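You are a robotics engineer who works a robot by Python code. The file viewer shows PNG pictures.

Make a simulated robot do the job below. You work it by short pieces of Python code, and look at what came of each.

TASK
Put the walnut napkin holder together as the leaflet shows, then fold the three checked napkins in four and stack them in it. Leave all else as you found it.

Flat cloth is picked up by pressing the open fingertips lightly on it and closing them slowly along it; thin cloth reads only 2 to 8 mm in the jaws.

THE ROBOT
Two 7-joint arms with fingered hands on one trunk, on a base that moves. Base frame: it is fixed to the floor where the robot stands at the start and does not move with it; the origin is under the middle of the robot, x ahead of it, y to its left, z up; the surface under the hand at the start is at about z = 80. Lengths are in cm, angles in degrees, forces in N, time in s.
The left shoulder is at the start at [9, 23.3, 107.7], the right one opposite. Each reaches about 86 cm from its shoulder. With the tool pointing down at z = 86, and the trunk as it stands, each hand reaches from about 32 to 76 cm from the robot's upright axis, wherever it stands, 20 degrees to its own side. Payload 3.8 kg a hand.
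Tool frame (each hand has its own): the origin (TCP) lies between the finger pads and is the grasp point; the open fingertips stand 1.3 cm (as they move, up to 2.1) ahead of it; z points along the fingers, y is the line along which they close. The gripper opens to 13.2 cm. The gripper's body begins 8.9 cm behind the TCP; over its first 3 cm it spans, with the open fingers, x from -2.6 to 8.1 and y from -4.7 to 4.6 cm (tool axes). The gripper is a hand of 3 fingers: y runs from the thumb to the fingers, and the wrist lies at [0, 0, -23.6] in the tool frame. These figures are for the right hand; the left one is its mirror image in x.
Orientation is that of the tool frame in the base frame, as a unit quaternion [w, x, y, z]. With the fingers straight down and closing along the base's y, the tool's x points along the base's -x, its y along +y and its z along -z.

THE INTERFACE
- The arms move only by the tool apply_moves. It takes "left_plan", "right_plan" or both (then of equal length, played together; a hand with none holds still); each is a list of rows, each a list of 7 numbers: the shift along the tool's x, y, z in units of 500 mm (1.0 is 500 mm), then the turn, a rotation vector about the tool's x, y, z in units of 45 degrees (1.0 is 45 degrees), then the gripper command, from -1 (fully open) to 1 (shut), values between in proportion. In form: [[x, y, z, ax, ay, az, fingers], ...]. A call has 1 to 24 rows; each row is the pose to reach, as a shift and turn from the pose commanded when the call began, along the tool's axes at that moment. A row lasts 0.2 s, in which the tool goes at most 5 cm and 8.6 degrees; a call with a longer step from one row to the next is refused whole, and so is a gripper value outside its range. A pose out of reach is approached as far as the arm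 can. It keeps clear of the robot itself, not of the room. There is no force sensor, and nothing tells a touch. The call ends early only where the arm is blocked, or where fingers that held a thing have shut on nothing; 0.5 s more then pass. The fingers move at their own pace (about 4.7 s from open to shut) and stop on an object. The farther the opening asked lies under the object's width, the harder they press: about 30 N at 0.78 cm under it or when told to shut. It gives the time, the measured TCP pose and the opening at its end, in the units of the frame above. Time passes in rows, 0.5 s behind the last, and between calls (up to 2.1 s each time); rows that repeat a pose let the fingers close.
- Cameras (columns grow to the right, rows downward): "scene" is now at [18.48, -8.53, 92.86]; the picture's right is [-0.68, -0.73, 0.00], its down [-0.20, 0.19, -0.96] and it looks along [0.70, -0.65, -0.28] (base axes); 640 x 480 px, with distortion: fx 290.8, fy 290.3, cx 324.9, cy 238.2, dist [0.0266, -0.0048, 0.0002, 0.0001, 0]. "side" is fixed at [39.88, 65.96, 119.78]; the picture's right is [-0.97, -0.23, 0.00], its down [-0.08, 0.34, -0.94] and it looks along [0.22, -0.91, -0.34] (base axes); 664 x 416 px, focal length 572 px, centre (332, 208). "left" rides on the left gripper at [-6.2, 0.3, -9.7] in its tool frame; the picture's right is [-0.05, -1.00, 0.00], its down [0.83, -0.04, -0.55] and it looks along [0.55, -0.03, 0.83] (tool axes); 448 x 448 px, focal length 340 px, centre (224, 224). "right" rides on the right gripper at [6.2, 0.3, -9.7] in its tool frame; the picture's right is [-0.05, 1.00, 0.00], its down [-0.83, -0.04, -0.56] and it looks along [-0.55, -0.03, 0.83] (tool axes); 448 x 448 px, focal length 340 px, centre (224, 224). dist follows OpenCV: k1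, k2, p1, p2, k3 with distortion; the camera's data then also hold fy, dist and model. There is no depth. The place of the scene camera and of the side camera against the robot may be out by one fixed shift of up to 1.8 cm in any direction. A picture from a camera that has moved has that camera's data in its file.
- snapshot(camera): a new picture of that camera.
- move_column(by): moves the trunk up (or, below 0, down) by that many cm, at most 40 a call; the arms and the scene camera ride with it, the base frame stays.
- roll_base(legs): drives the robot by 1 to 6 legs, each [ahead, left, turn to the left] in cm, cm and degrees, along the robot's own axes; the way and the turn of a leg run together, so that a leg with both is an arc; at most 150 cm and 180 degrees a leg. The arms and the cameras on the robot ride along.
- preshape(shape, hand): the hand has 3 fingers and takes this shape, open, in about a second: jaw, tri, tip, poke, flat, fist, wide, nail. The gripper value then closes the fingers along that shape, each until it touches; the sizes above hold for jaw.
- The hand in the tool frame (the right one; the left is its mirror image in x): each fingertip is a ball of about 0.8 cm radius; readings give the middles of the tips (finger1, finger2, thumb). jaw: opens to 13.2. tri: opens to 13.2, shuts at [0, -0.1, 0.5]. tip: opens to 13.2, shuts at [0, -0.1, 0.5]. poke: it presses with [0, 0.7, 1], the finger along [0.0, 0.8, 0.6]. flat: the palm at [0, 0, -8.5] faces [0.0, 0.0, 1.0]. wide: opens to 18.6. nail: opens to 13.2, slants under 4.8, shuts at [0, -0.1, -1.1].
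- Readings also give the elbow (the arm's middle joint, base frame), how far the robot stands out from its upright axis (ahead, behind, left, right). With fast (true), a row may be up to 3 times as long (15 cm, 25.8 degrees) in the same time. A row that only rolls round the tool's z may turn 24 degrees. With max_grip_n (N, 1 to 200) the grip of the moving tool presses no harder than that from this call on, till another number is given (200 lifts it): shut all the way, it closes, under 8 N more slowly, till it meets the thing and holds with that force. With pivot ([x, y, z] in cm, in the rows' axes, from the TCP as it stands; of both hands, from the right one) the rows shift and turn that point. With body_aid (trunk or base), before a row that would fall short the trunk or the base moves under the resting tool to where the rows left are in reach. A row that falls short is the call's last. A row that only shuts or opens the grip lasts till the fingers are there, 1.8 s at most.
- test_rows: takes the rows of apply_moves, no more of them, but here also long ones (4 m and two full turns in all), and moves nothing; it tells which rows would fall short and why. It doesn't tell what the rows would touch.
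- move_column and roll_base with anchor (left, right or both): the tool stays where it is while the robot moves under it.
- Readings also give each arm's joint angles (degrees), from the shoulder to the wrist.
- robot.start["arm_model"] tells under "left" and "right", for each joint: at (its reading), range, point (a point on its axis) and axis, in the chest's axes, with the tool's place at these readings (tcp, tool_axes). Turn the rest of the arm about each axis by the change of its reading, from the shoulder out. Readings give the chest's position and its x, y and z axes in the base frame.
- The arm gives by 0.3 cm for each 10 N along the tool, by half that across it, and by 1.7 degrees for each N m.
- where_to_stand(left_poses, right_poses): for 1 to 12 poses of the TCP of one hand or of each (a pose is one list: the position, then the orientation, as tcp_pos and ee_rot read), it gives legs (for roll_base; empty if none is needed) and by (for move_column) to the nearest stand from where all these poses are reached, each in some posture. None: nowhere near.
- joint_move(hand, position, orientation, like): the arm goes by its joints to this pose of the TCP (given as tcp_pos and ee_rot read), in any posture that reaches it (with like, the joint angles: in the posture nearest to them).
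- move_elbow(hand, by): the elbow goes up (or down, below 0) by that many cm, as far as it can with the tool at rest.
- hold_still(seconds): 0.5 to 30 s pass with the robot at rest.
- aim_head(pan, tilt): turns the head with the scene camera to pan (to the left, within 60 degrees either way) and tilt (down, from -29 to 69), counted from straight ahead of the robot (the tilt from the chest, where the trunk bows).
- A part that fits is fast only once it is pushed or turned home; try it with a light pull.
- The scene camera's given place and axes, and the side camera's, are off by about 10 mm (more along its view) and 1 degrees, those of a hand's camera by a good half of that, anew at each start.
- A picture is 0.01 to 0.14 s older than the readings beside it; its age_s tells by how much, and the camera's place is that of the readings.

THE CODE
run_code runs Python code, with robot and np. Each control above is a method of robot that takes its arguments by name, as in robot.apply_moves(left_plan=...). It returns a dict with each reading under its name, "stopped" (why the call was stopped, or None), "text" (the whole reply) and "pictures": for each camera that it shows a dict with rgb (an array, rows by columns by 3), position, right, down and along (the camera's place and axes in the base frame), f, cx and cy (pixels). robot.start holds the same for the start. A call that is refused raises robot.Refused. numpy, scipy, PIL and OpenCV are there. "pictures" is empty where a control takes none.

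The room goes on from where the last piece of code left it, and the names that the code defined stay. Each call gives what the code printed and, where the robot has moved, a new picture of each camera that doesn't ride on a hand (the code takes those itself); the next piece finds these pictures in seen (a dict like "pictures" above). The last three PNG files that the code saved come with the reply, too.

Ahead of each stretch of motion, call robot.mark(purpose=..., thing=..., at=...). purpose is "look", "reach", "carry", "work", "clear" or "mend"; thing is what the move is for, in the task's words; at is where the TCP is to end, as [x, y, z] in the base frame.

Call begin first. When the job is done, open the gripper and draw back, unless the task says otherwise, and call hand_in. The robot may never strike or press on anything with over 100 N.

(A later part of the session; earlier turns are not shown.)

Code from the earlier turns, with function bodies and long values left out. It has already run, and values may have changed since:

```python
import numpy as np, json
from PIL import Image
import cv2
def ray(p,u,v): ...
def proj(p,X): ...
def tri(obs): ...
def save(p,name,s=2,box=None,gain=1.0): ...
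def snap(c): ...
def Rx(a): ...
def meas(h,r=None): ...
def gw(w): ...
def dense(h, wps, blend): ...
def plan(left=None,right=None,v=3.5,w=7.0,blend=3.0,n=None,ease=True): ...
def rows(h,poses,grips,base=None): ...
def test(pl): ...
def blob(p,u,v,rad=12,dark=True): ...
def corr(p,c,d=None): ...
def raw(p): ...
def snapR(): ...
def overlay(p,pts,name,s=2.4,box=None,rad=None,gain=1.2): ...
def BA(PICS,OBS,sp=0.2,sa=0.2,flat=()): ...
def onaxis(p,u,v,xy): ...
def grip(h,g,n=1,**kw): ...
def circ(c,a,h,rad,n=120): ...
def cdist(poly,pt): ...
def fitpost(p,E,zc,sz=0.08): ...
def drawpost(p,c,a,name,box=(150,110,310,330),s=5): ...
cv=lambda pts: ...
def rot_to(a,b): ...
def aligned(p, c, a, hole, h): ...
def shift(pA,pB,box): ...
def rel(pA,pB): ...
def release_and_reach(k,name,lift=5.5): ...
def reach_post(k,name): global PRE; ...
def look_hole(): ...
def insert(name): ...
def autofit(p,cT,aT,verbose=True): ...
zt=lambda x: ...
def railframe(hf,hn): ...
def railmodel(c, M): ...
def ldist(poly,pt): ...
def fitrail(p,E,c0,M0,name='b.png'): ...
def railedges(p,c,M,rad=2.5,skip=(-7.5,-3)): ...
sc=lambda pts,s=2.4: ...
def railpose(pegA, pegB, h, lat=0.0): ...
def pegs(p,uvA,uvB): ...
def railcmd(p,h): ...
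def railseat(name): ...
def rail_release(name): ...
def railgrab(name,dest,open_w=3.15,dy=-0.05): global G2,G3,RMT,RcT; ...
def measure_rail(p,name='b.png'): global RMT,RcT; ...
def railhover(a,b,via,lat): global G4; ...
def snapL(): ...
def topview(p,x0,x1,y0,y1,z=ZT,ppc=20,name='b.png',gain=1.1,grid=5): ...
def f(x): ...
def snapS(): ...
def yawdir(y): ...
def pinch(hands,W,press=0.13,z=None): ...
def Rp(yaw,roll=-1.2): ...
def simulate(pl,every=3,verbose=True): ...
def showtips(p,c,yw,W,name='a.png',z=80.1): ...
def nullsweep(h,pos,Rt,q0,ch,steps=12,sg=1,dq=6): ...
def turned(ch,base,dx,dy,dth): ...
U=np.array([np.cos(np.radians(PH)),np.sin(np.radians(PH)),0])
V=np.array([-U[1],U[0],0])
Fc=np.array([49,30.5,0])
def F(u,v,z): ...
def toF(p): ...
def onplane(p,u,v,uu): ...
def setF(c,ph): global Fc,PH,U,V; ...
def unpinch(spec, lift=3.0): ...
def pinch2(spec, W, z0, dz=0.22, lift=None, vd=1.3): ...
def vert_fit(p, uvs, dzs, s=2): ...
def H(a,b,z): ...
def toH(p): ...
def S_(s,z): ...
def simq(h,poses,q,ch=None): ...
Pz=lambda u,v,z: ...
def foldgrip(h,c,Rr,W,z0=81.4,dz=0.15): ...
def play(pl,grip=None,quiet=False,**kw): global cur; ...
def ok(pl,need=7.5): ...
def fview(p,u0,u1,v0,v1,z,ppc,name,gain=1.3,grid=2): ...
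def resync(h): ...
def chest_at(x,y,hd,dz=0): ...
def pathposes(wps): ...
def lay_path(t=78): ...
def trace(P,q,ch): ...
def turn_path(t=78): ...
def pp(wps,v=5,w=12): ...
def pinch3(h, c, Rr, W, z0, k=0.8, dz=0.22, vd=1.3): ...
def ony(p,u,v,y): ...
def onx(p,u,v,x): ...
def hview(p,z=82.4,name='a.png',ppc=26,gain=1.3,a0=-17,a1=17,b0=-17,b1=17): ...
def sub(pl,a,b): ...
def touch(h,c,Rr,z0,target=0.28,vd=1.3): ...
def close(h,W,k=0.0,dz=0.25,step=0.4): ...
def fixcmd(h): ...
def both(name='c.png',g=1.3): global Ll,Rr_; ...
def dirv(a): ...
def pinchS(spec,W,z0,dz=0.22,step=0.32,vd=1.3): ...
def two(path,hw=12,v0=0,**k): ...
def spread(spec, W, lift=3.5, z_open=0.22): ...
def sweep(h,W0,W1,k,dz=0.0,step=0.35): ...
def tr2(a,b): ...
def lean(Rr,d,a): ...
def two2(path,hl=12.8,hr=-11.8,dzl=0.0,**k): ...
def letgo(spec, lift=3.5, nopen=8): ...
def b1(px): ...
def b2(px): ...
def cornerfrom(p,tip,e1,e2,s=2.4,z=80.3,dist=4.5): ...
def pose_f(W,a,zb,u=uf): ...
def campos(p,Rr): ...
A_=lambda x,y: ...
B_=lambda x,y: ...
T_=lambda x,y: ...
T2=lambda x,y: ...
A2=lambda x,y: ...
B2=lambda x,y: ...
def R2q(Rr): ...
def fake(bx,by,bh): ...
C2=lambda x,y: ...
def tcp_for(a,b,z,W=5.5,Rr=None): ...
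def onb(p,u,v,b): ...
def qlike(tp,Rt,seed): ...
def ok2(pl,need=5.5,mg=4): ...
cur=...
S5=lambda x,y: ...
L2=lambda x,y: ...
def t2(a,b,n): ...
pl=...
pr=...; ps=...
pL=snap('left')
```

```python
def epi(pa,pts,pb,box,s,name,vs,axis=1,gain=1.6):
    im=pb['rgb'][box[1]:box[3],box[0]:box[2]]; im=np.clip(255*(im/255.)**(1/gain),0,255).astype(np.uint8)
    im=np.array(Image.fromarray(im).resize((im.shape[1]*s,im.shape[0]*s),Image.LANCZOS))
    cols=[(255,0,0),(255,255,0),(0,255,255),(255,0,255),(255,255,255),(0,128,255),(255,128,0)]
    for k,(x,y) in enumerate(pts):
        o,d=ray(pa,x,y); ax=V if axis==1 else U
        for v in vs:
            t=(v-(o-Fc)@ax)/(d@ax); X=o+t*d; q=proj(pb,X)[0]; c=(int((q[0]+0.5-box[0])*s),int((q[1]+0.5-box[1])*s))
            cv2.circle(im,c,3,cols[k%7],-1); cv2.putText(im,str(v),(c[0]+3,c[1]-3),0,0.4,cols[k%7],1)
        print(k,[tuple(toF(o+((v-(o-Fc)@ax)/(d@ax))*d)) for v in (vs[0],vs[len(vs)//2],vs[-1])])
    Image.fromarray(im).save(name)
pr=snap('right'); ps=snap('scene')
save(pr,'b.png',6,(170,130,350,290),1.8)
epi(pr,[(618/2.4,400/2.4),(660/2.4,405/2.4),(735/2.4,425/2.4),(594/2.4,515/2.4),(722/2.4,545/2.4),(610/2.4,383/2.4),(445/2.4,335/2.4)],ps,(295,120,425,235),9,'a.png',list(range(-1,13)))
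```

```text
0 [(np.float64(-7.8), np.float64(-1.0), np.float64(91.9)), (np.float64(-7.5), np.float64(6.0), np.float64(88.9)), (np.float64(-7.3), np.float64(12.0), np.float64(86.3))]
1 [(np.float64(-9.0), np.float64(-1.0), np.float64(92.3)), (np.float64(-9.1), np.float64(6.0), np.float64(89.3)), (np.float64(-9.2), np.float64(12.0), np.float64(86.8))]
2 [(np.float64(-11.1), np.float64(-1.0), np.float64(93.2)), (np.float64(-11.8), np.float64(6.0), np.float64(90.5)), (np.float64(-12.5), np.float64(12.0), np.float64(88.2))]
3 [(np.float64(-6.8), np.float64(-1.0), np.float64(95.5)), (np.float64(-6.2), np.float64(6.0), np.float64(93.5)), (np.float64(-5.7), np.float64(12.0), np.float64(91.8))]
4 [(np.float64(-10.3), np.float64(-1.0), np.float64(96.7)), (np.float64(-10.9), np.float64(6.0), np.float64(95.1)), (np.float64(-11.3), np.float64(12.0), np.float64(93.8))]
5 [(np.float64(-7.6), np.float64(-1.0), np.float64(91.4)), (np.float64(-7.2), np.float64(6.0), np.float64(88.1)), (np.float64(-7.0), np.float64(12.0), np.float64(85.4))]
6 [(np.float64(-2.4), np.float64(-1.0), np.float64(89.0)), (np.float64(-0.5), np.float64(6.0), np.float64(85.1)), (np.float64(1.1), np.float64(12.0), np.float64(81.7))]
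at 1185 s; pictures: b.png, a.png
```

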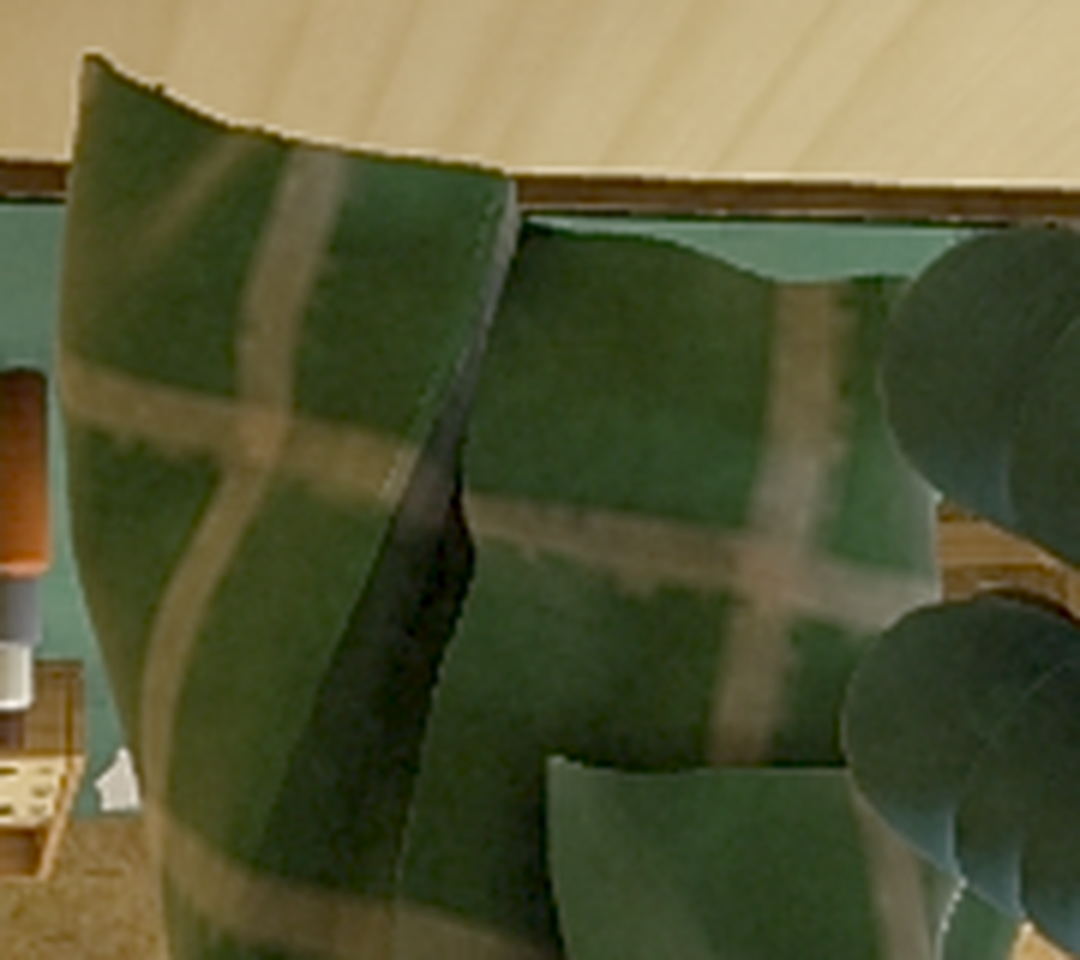

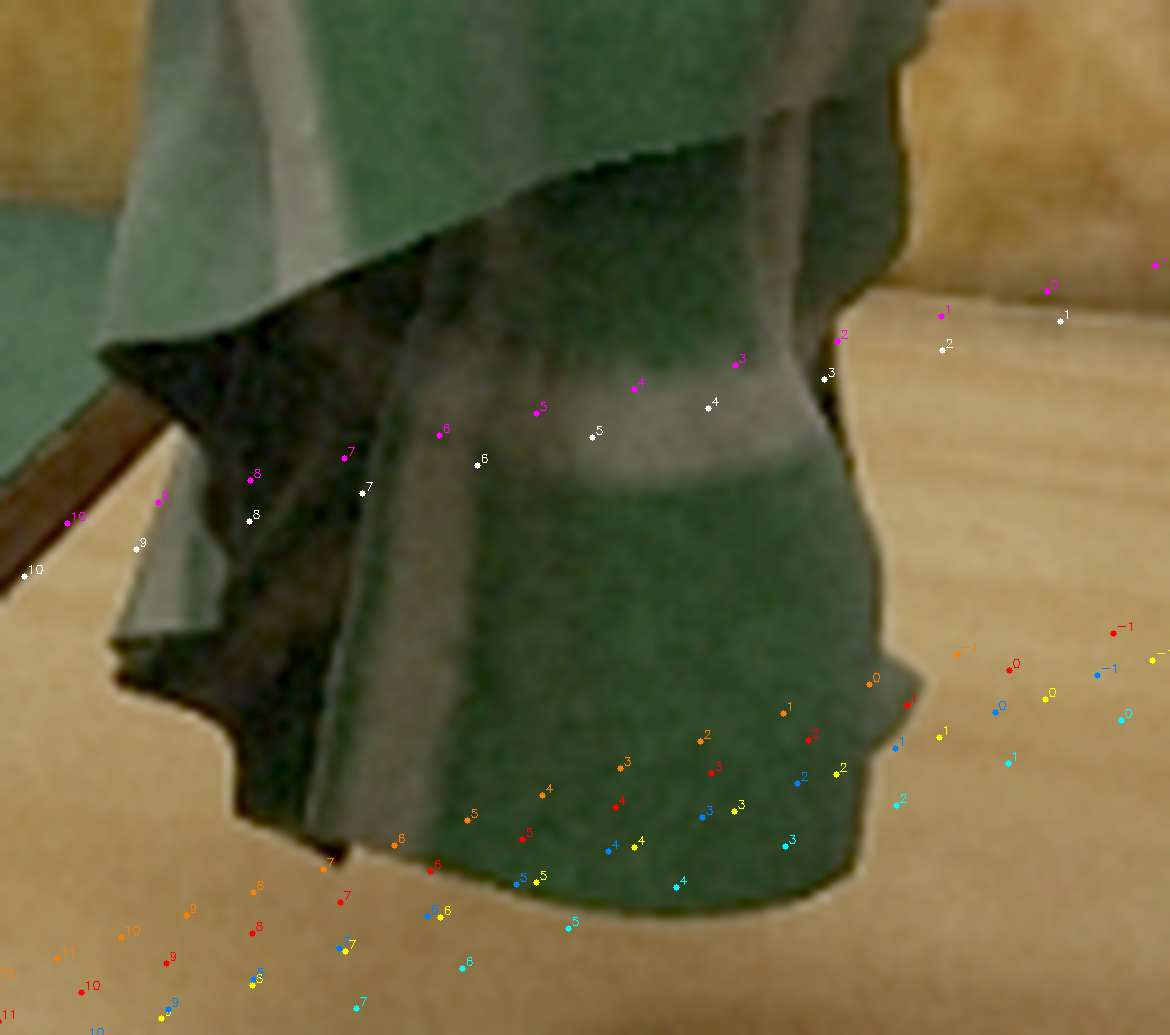

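```python
print(np.round(robot.start['arm_model']['left']['range']))
RA=lean(Rp(113),113,48)
pl=plan(left=[(F(-7,2,118.5),lean(Rp(-115),0,17))],
        right=[(F(-8.2,-4.5,100.8),RA)],v=2.0,w=5)
if ok2(pl,need=7):
    robot.mark(purpose='reach',thing='green napkin corner',at=list(F(-8.7,3,100.3)))
    play(pl,{'right':gw(4.5)})
    robot.hold_still(seconds=1.0)
    pr=snap('right'); save(pr,'a.png',2.4,None,1.7); ps=snap('scene'); save(ps,'b.png',4,(290,0,560,240),1.5)
```

```text
[[ -66.  170.]
 [ -23.  147.]
 [-147.  147.]
 [   2.  144.]
 [-164.  164.]
 [-115.  115.]
 [-172.  172.]]
left end q [ 114.   42.  -69.   88.  -83.   92. -145.] elbow [ 21.  53. 134.] wrist [ 36.  29. 141.] min clear [43.8 36.2 21.2] margin 23 ik err 0.01
right end q [ 76.  54. -63.  84. -52.  67.  25.] elbow [ 34. -18. 117.] wrist [ 53.   6. 117.] min clear [ 9.4  9.5 16.4] margin 48 ik err 0.01
t=1189.9 left at [ 43.71  28.4  118.53] err [-0.07  0.09  0.03] ang 0.25 w 0.62 q [113.8, 41.9, -68.4, 88.5, -83.0, 92.6, -144.7] elb [20.6, 53.08, 133.7]
t=1189.9 right at [ 45.33  21.84 101.72] err [ 0.12 -0.01  0.92] ang 0.39 w 4.38 q [77.4, 55.0, -64.0, 84.7, -51.3, 66.1, 25.1] elb [34.0, -17.79, 117.5]
at 1191 s; pictures: scene, side, a.png, b.png
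```

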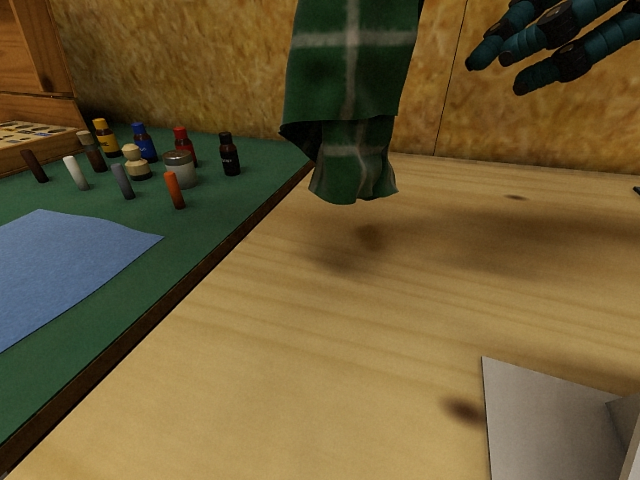

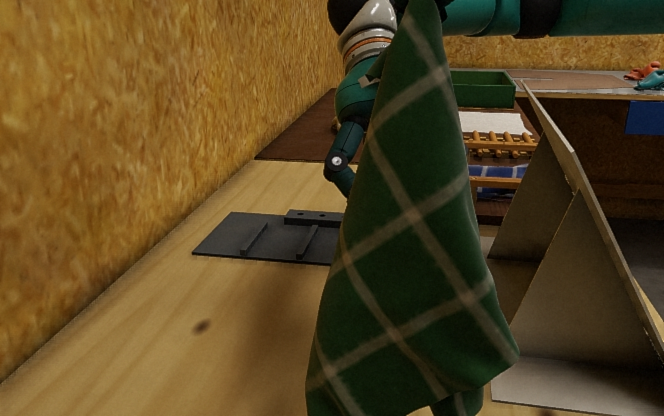

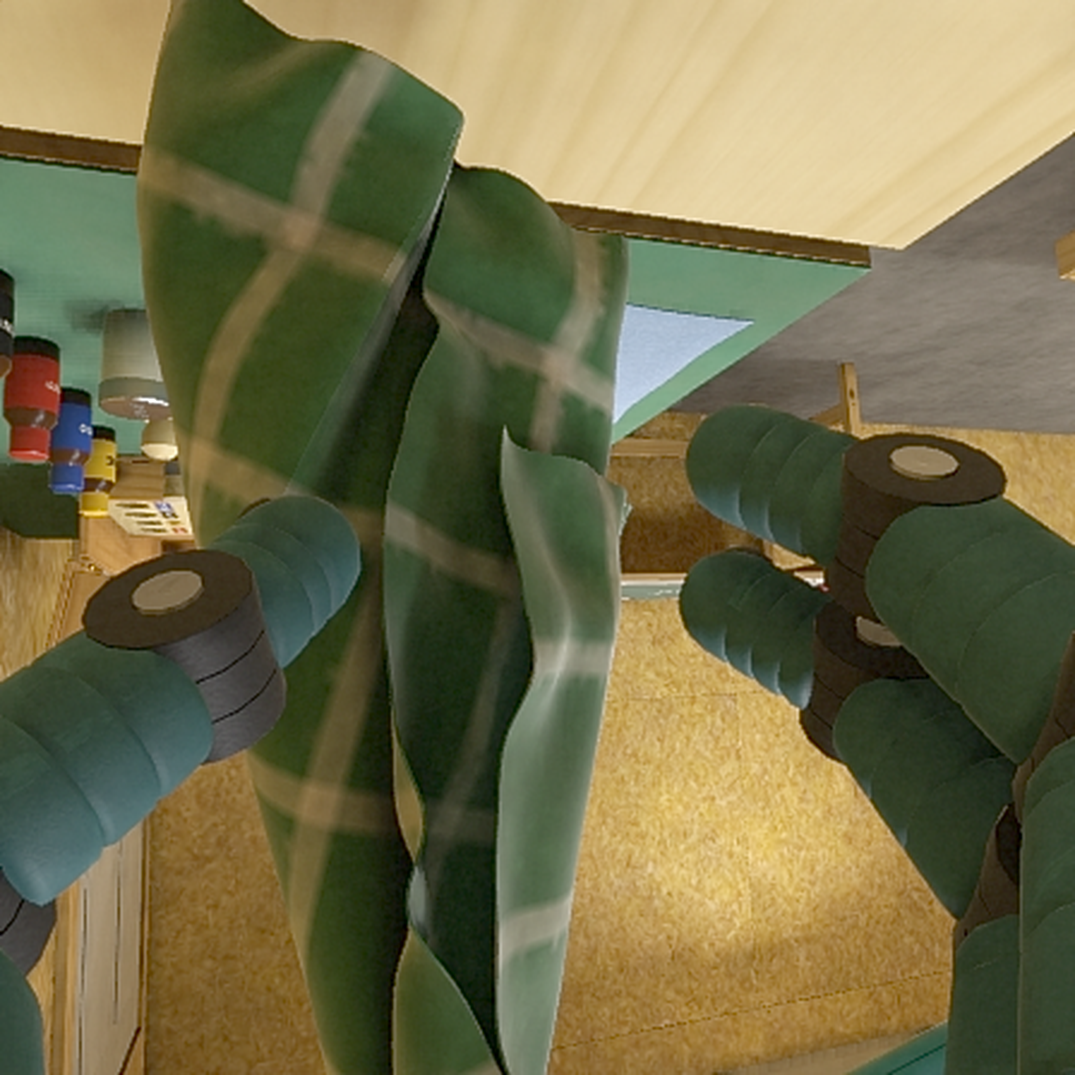

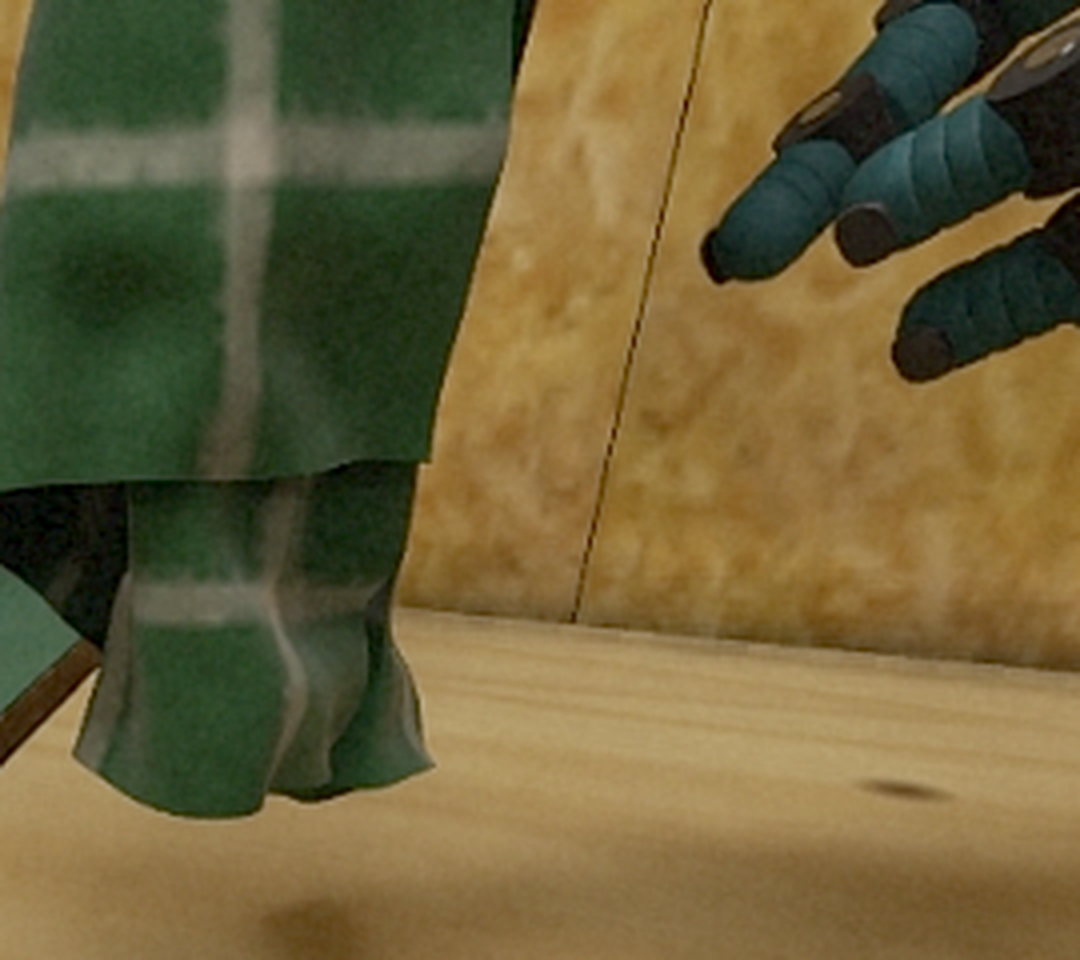

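```python
S=lambda x,y:(290+x/4,y/4)
for nm,a,b in [('C2',S(430,462),(504,425)),('stripe/edge',S(508,145),(535,660)),('cross',S(250,152),(610,660)),('stripe/end',S(222,478),(608,478))]:
    X,e=tri([(ps,a[0],a[1]),(pr,b[0]/2.4,b[1]/2.4)]); print(nm,toF(X),e)
def atv(p,x,y,v):
    o,d=ray(p,x,y); return o+((v-(o-Fc)@V)/(d@V))*d
for v in (0.5,1.5,2.5,3.5): print(v,'lower edge',toF(atv(pr,386/2.4,520/2.4,v)),toF(atv(pr,387/2.4,640/2.4,v)),'C2 edge',toF(atv(pr,510/2.4,530/2.4,v)), proj(ps,atv(pr,386/2.4,520/2.4,v))*4-[1160,0])
p,Rr=meas('right'); print([toF(p+Rr@np.array(t)) for t in cur['right_fingertips']])
print(cur['right_fingertips'])
```

```text
C2 [-7.4  1.8 98.4] [0.04, 0.04]
stripe/edge [ -7.8   1.4 103.7] [0.03, 0.03]
cross [ -9.7   6.  103.7] [0.04, 0.04]
stripe/end [-10.    6.3  98.8] [0.02, 0.02]
0.5 lower edge [ -4.9   0.5 100.6] [ -4.9   0.5 103.1] C2 edge [ -7.5   0.5 101. ] [[485.65 321.79]]
1.5 lower edge [ -4.7   1.5 100.5] [ -4.7   1.5 103.1] C2 edge [ -7.4   1.5 100.8] [[434.43 330.34]]
2.5 lower edge [ -4.5   2.5 100.3] [ -4.5   2.5 103. ] C2 edge [ -7.4   2.5 100.7] [[384.38 338.64]]
3.5 lower edge [ -4.3   3.5 100.1] [ -4.3   3.5 103. ] C2 edge [ -7.3   3.5 100.5] [[335.46 346.71]]
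[array([-11.1,  -5. , 100.5]), array([-11.1,  -3.5, 102.3]), array([ -5. ,  -4.3, 101.4])]
[[1.22, 3.02, 0.52], [-1.19, 3.0, 0.44], [0.04, -3.08, 0.39]]
at 1191 s; pictures: none, as the robot has not moved
```

```python
pl=plan(right=[(F(-9.2,0.3,100.5),RA),(F(-9.9,3.6,100.4),RA)],v=1.6,blend=1.0)
n=len(pl['right']); G=[gw(4.4)]*n
ws=[3.8,3.2,2.6,2.0,1.4,0.8,0,0,0]
for i,w in enumerate(ws):
    pl['right'].append((F(-9.9+1.6*min(1,(i+1)/7),3.6,100.4),RA)); G.append(gw(w))
if ok2(pl,need=7):
    play(pl,{'right':G})
    pr=snap('right'); save(pr,'a.png',2.4,None,1.7); ps=snap('scene'); save(ps,'b.png',4,(260,0,530,240),1.5)
```

```text
right end q [ 80.  47. -67.  87. -56.  59.  33.] elbow [ 35. -13. 117.] wrist [ 49.  13. 116.] min clear [ 9.7  9.9 14.1] margin 50 ik err 0.0
t=1195.5 right at [ 42.13  29.25 100.65] err [ 0.18 -0.02  0.25] ang 0.19 w 0.0 q [80.2, 46.7, -67.0, 86.1, -55.8, 59.4, 33.0] elb [35.5, -13.12, 116.79]
at 1196 s; pictures: scene, side, a.png, b.png
```

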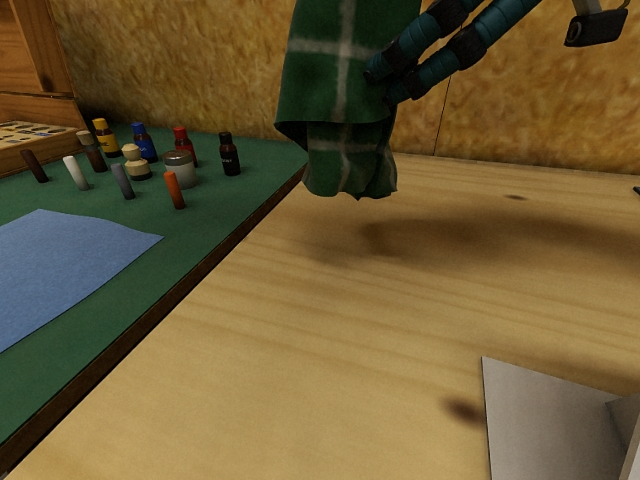

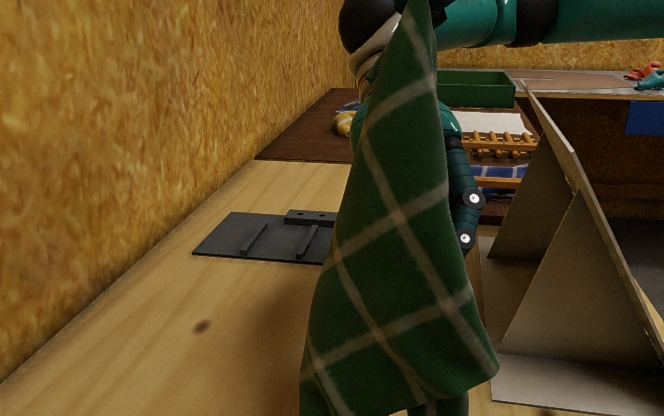

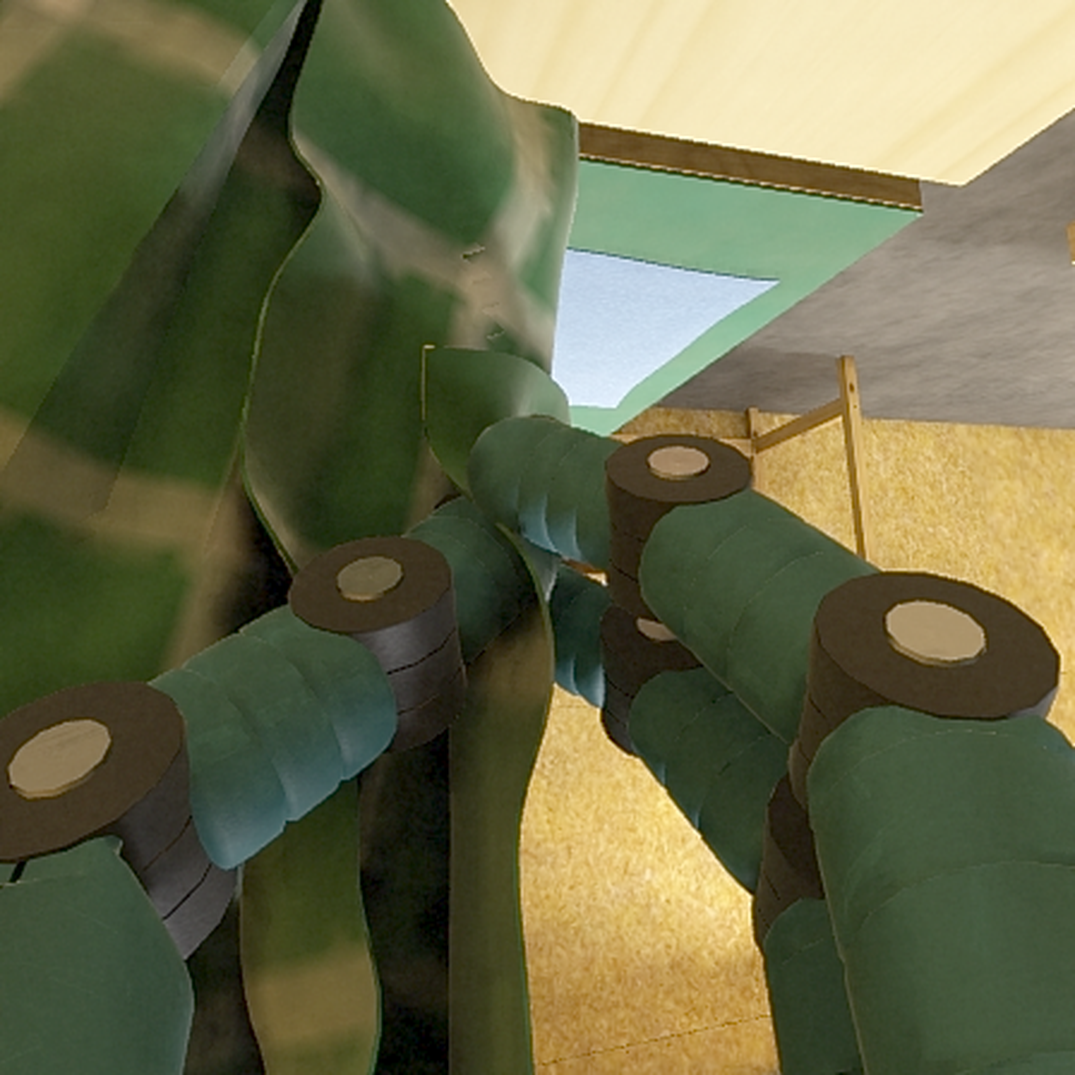

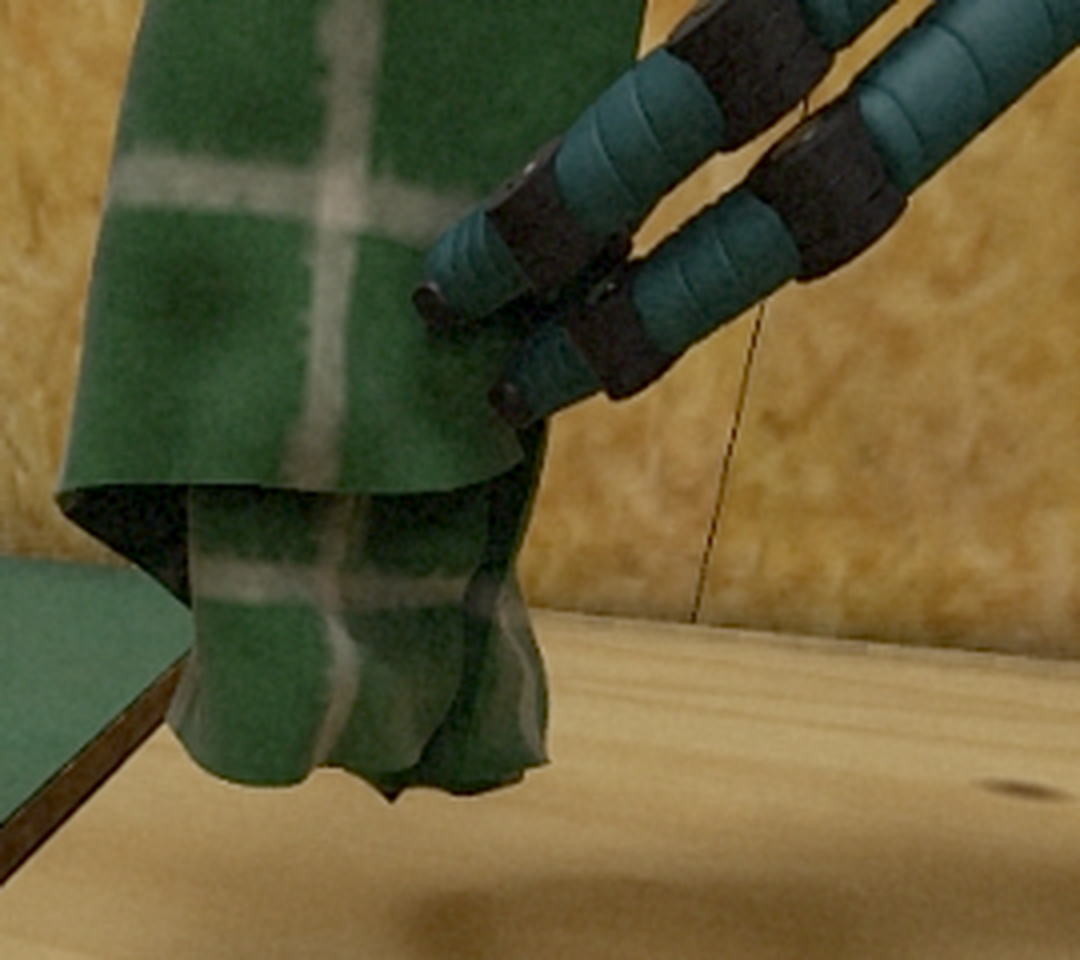

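```python
print(cur['right_fingertips'],cur['left_fingertips'],cur['left_gripper_width'])
print(cur['text'][-1500:])
save(pr,'a.png',7,(150,130,300,300),1.9)
```

```text
[[1.21, 0.25, 0.46], [-1.15, 0.18, 0.6], [0.02, -0.49, 0.43]] [[-1.23, 0.45, 0.32], [1.23, 0.81, 0.4], [0.01, -0.31, 0.08]] 0.6
t: 1195.5
left_tcp_pos: [43.71, 28.41, 118.48]
left_ee_rot: [0.09, 0.833, 0.53, 0.128]
left_gripper_width: 0.6
left_shape: tip
left_fingertips: [[-1.23, 0.45, 0.32], [1.23, 0.81, 0.4], [0.01, -0.31, 0.08]]
left_joint angles: [113.8, 41.9, -68.5, 88.6, -83.0, 92.6, -144.6]
left_elbow: [20.6, 53.08, 133.7]
right_tcp_pos: [42.13, 29.25, 100.65]
right_ee_rot: [-0.215, 0.764, -0.501, -0.345]
right_gripper_width: 0.0
right_shape: jaw
right_fingertips: [[1.21, 0.25, 0.46], [-1.15, 0.18, 0.6], [0.02, -0.49, 0.43]]
right_joint angles: [80.2, 46.7, -67.0, 86.1, -55.8, 59.4, 33.0]
right_elbow: [35.5, -13.12, 116.79]
right joints allow a turn about the tool's z of: [200.0, -210.0]
trunk travel left (down, up): [-48.4, -0.2]
robot x, y, heading: [-2.89, 17.11, 12.4]
stands out: [56.0, 28.0, 37.0, 45.0]
chest position: [-5.17, 16.57, 118.51]
chest axes: [[0.9702, 0.217, -0.1081], [-0.2183, 0.9759, 0.0], [0.1055, 0.0236, 0.9941]]
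head pan, tilt: [10.0, 35.9]
at 1196 s; pictures: a.png
```

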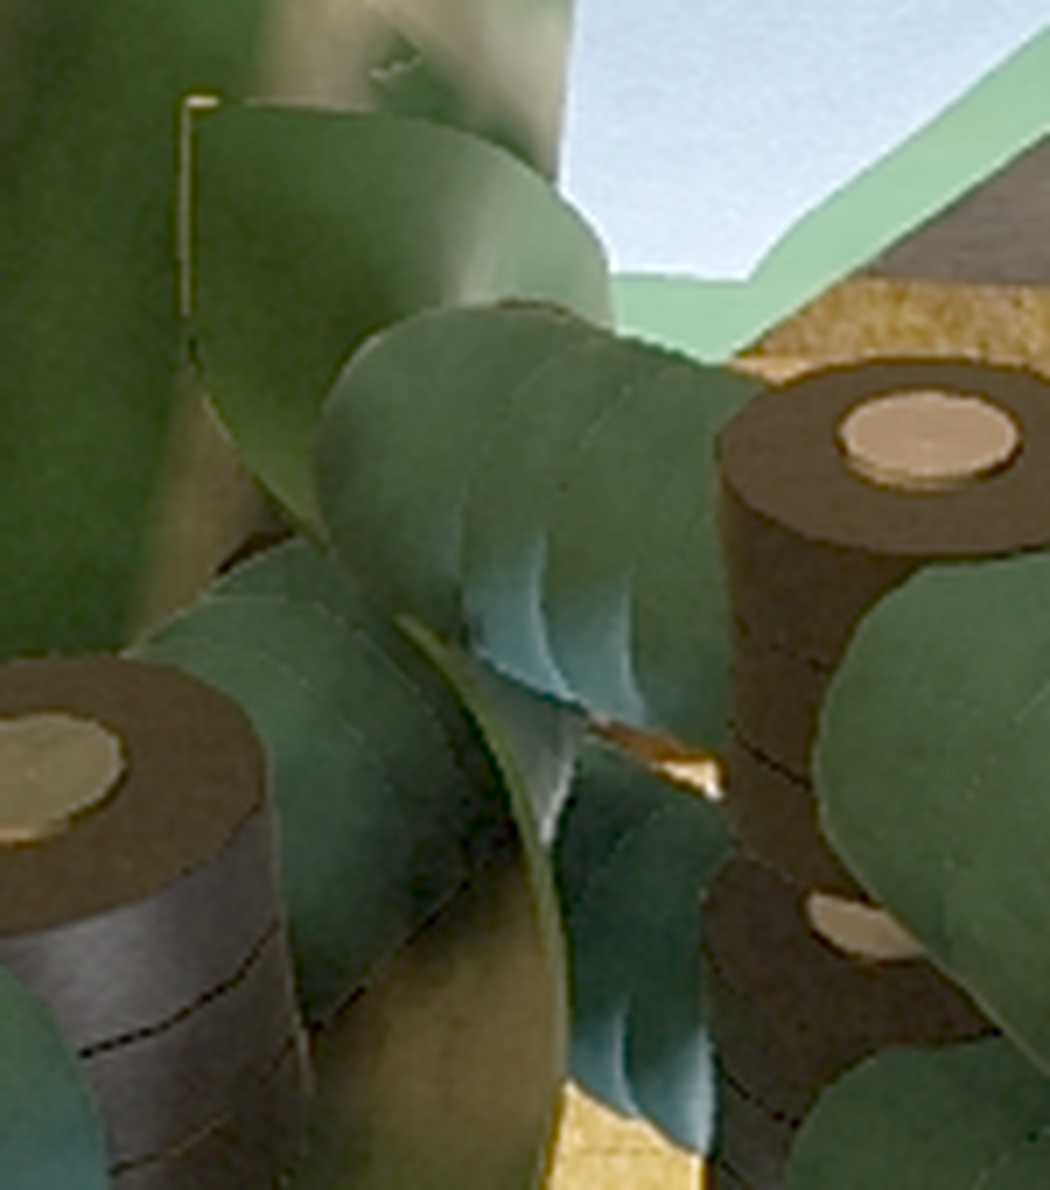

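```python
RLh=lean(Rp(-115),0,12); RRh=lean(Rp(105),75,22)
pl=plan(left=[(F(-6.5,3,116),lean(Rp(-115),0,15)),(F(-6,4,113),RLh)],
        right=[(F(-7.5,-3,102.3),lean(Rp(111),105,42)),(F(-6.7,-9.5,106.3),lean(Rp(108),90,32)),(F(-6,-12.8,112.5),RRh)],v=2.0,w=5)
print([round(float(np.linalg.norm(a[0]-b[0])),1) for a,b in zip(pl['left'],pl['right'])])
if ok2(pl,need=7):
    robot.mark(purpose='work',thing='green napkin',at=list(F(-6,-12.8,112.5)))
    play(pl)
    pr=snap('right'); save(pr,'a.png',2.0,None,1.5); ps=snap('scene'); save(ps,'b.png',2,None,1.3)
```

```text
[17.6, 16.7, 16.0, 15.4, 15.0, 14.8, 14.9, 15.0, 15.2, 15.5, 16.0, 16.5, 16.8]
left end q [ 108.   43.  -71.   89.  -83.   91. -147.] elbow [ 21.  54. 131.] wrist [ 39.  31. 136.] min clear [43.5 33.2 20.6] margin 22 ik err 0.0
right end q [101.  63. -72.  89. -69.  78.  47.] elbow [ 33. -18. 129.] wrist [ 49.   7. 135.] min clear [10.  10.5 15.7] margin 37 ik err 0.01
t=1198.9 left at [ 43.94  30.46 113.05] err [ 0.03 -0.08  0.05] ang 0.46 w 0.6 q [108.9, 43.0, -71.4, 89.5, -82.9, 90.1, -146.6] elb [20.99, 54.52, 131.1]
t=1198.9 right at [ 50.48  15.14 112.58] err [0.   0.07 0.08] ang 0.26 w 0.0 q [100.6, 62.4, -71.5, 88.9, -69.3, 78.6, 47.1] elb [32.71, -17.91, 129.09]
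at 1200 s; pictures: scene, side, a.png, b.png
```

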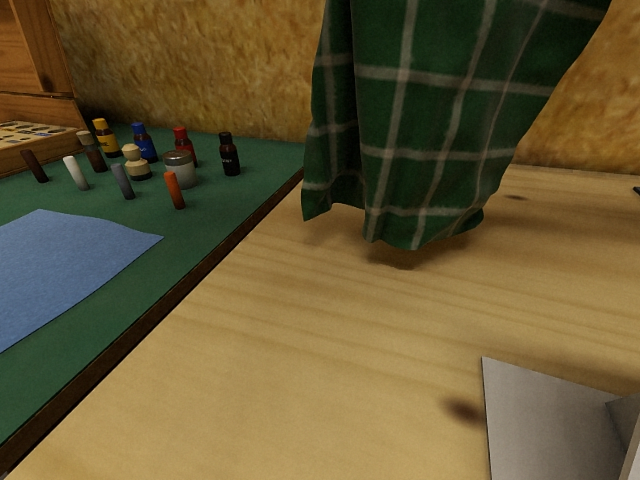

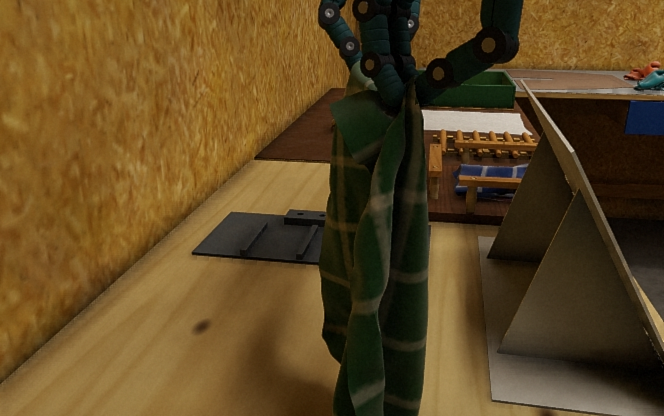

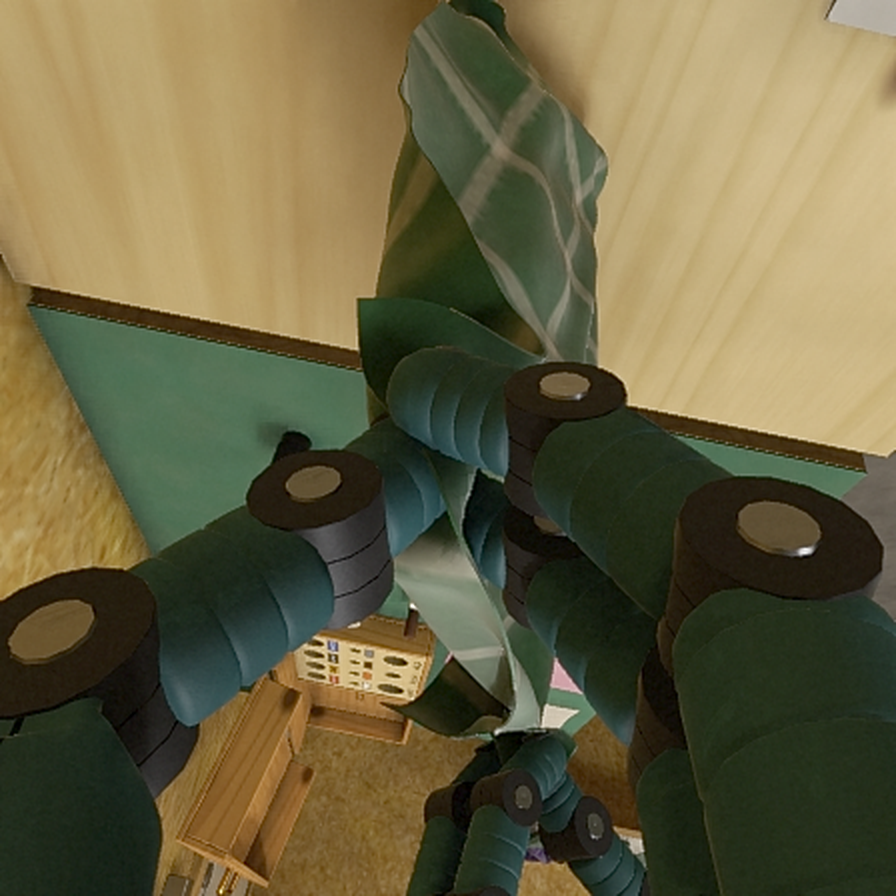

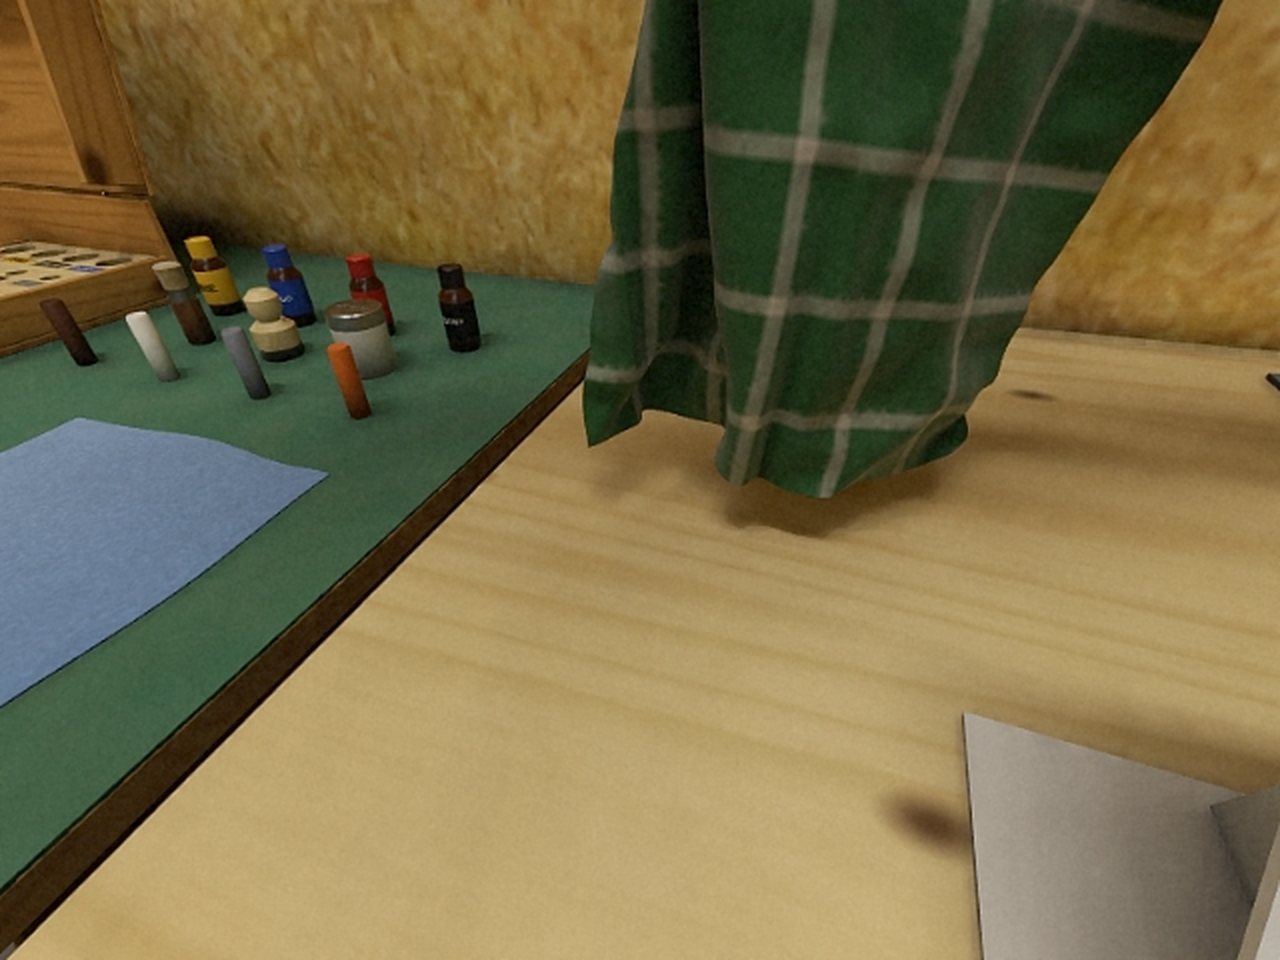

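```python
ps=snap('scene'); save(ps,'a.png',5,(280,140,520,280),1.7)
pL=snap('left'); save(pL,'b.png',2.4,None,1.4)
pr=snap('right'); save(pr,'c.png',6,(170,0,330,140),1.7)
```

```text
at 1202 s; pictures: a.png, b.png, c.png
```

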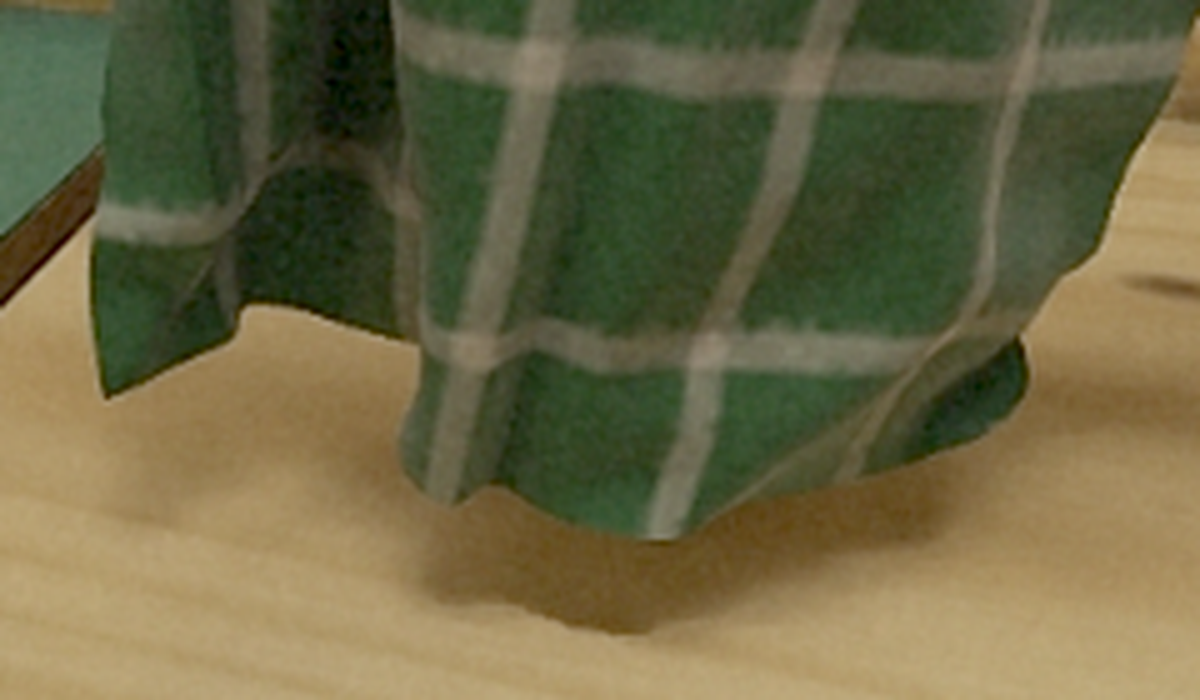

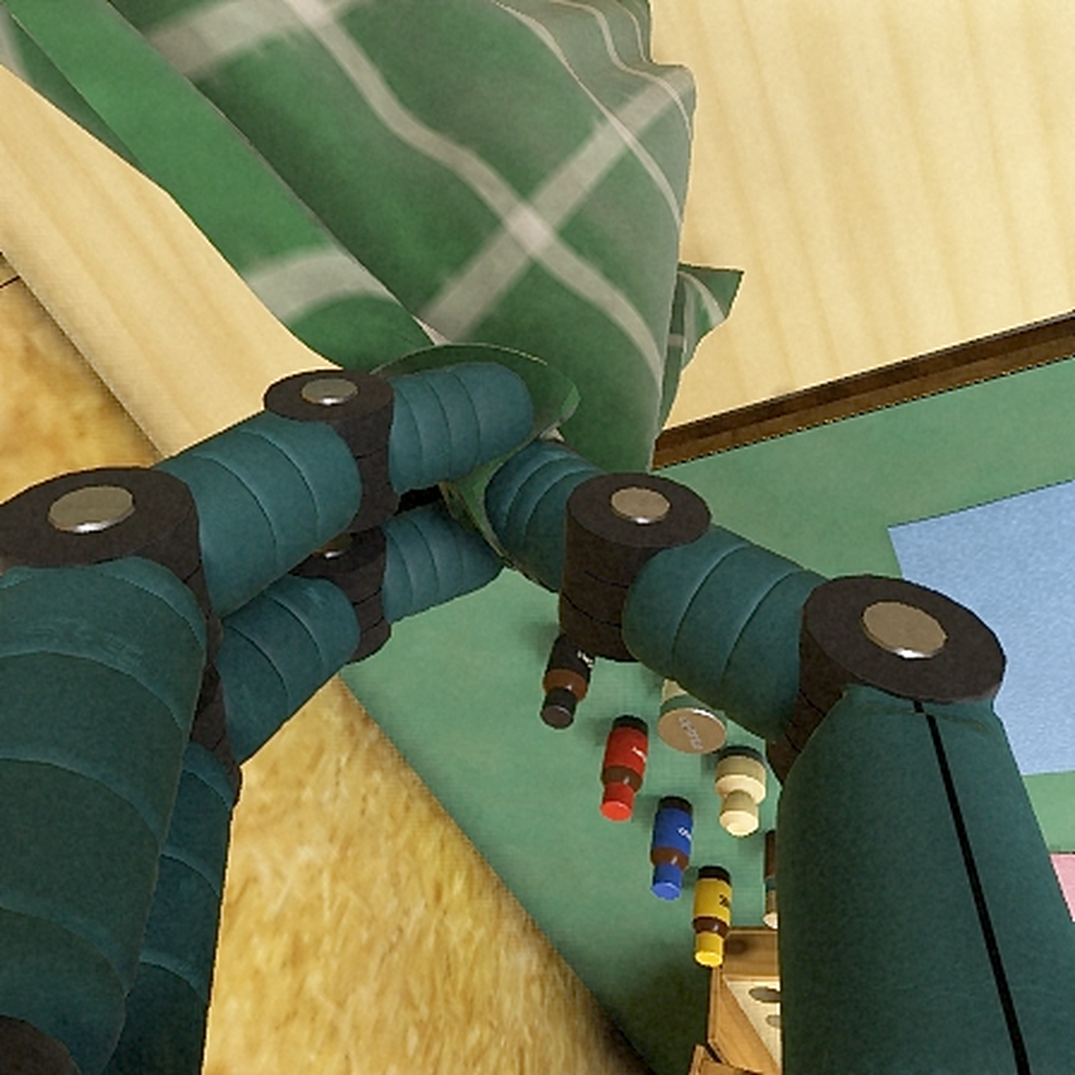

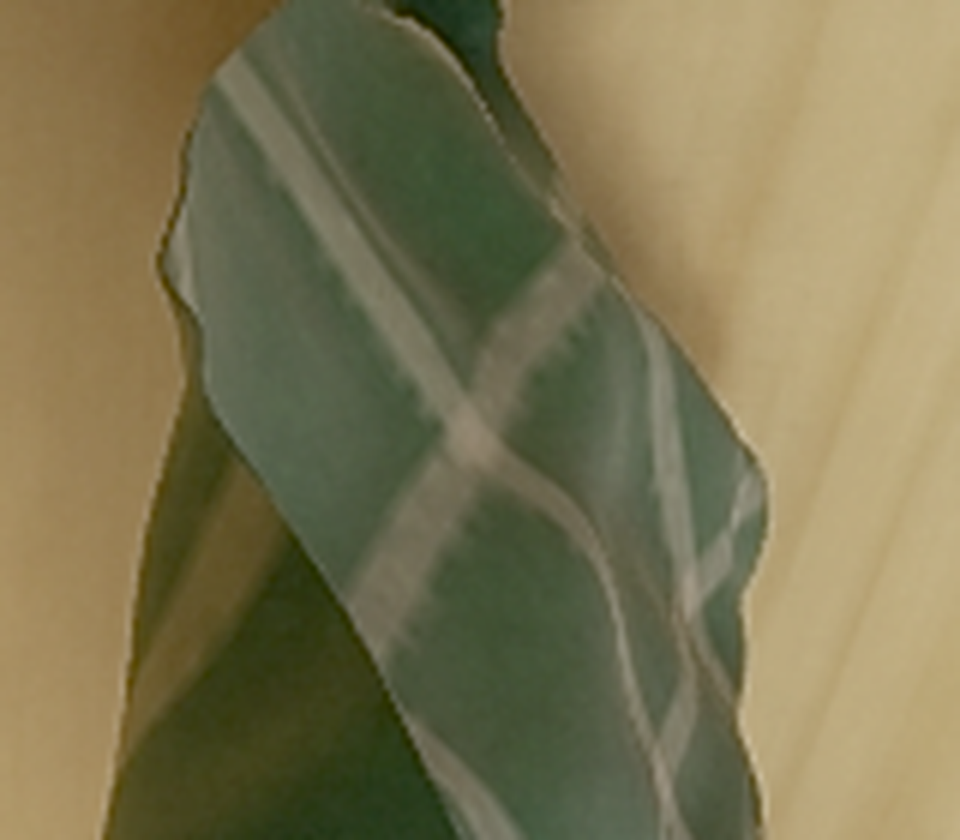

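```python
def hp(path,vl=4.0,vr=-12.8):
    return dict(left=[(F(u,vl+dv,z+0.5),lean(Rp(-115),15,la)) for u,z,dv,la in path],right=[(F(u,vr+dv,z),lean(Rp(105),50,la+6)) for u,z,dv,la in path])
path=[(-13,111.5,-2,6),(-13,107,-2,6),(-8,105.8,-1,10),(-2,105,0,16)]
pl=plan(**hp(path),v=2.0,w=5,blend=2)
if ok2(pl,need=7):
    robot.mark(purpose='work',thing='green napkin',at=list(F(-2,-12.8,105)))
    play(pl)
    ps=snap('scene'); save(ps,'a.png',4,(260,100,560,340),1.5); fview(ps,-20,8,-20,18,80.3,24,'b.png')
```

```text
left end q [ 104.   40.  -78.   88.  -93.   84. -147.] elbow [ 22.  54. 128.] wrist [ 41.  31. 128.] min clear [42.1 25.9 13. ] margin 22 ik err 0.01
right end q [ 97.  58. -77.  90. -84.  70.  52.] elbow [ 34. -16. 126.] wrist [ 49.  10. 127.] min clear [18.  19.2 14. ] margin 31 ik err 0.01
t=1205.0 left at [ 47.59  32.03 105.54] err [-0.01 -0.07  0.04] ang 0.18 w 0.6 q [103.2, 39.9, -76.7, 88.1, -93.4, 84.2, -147.0] elb [22.3, 54.1, 127.39]
t=1205.0 right at [ 54.29  16.68 105.18] err [0.13 0.04 0.18] ang 0.49 w 0.0 q [97.0, 57.2, -76.9, 89.7, -83.9, 70.1, 51.6] elb [34.2, -15.8, 126.58]
at 1205 s; pictures: scene, side, a.png, b.png
```

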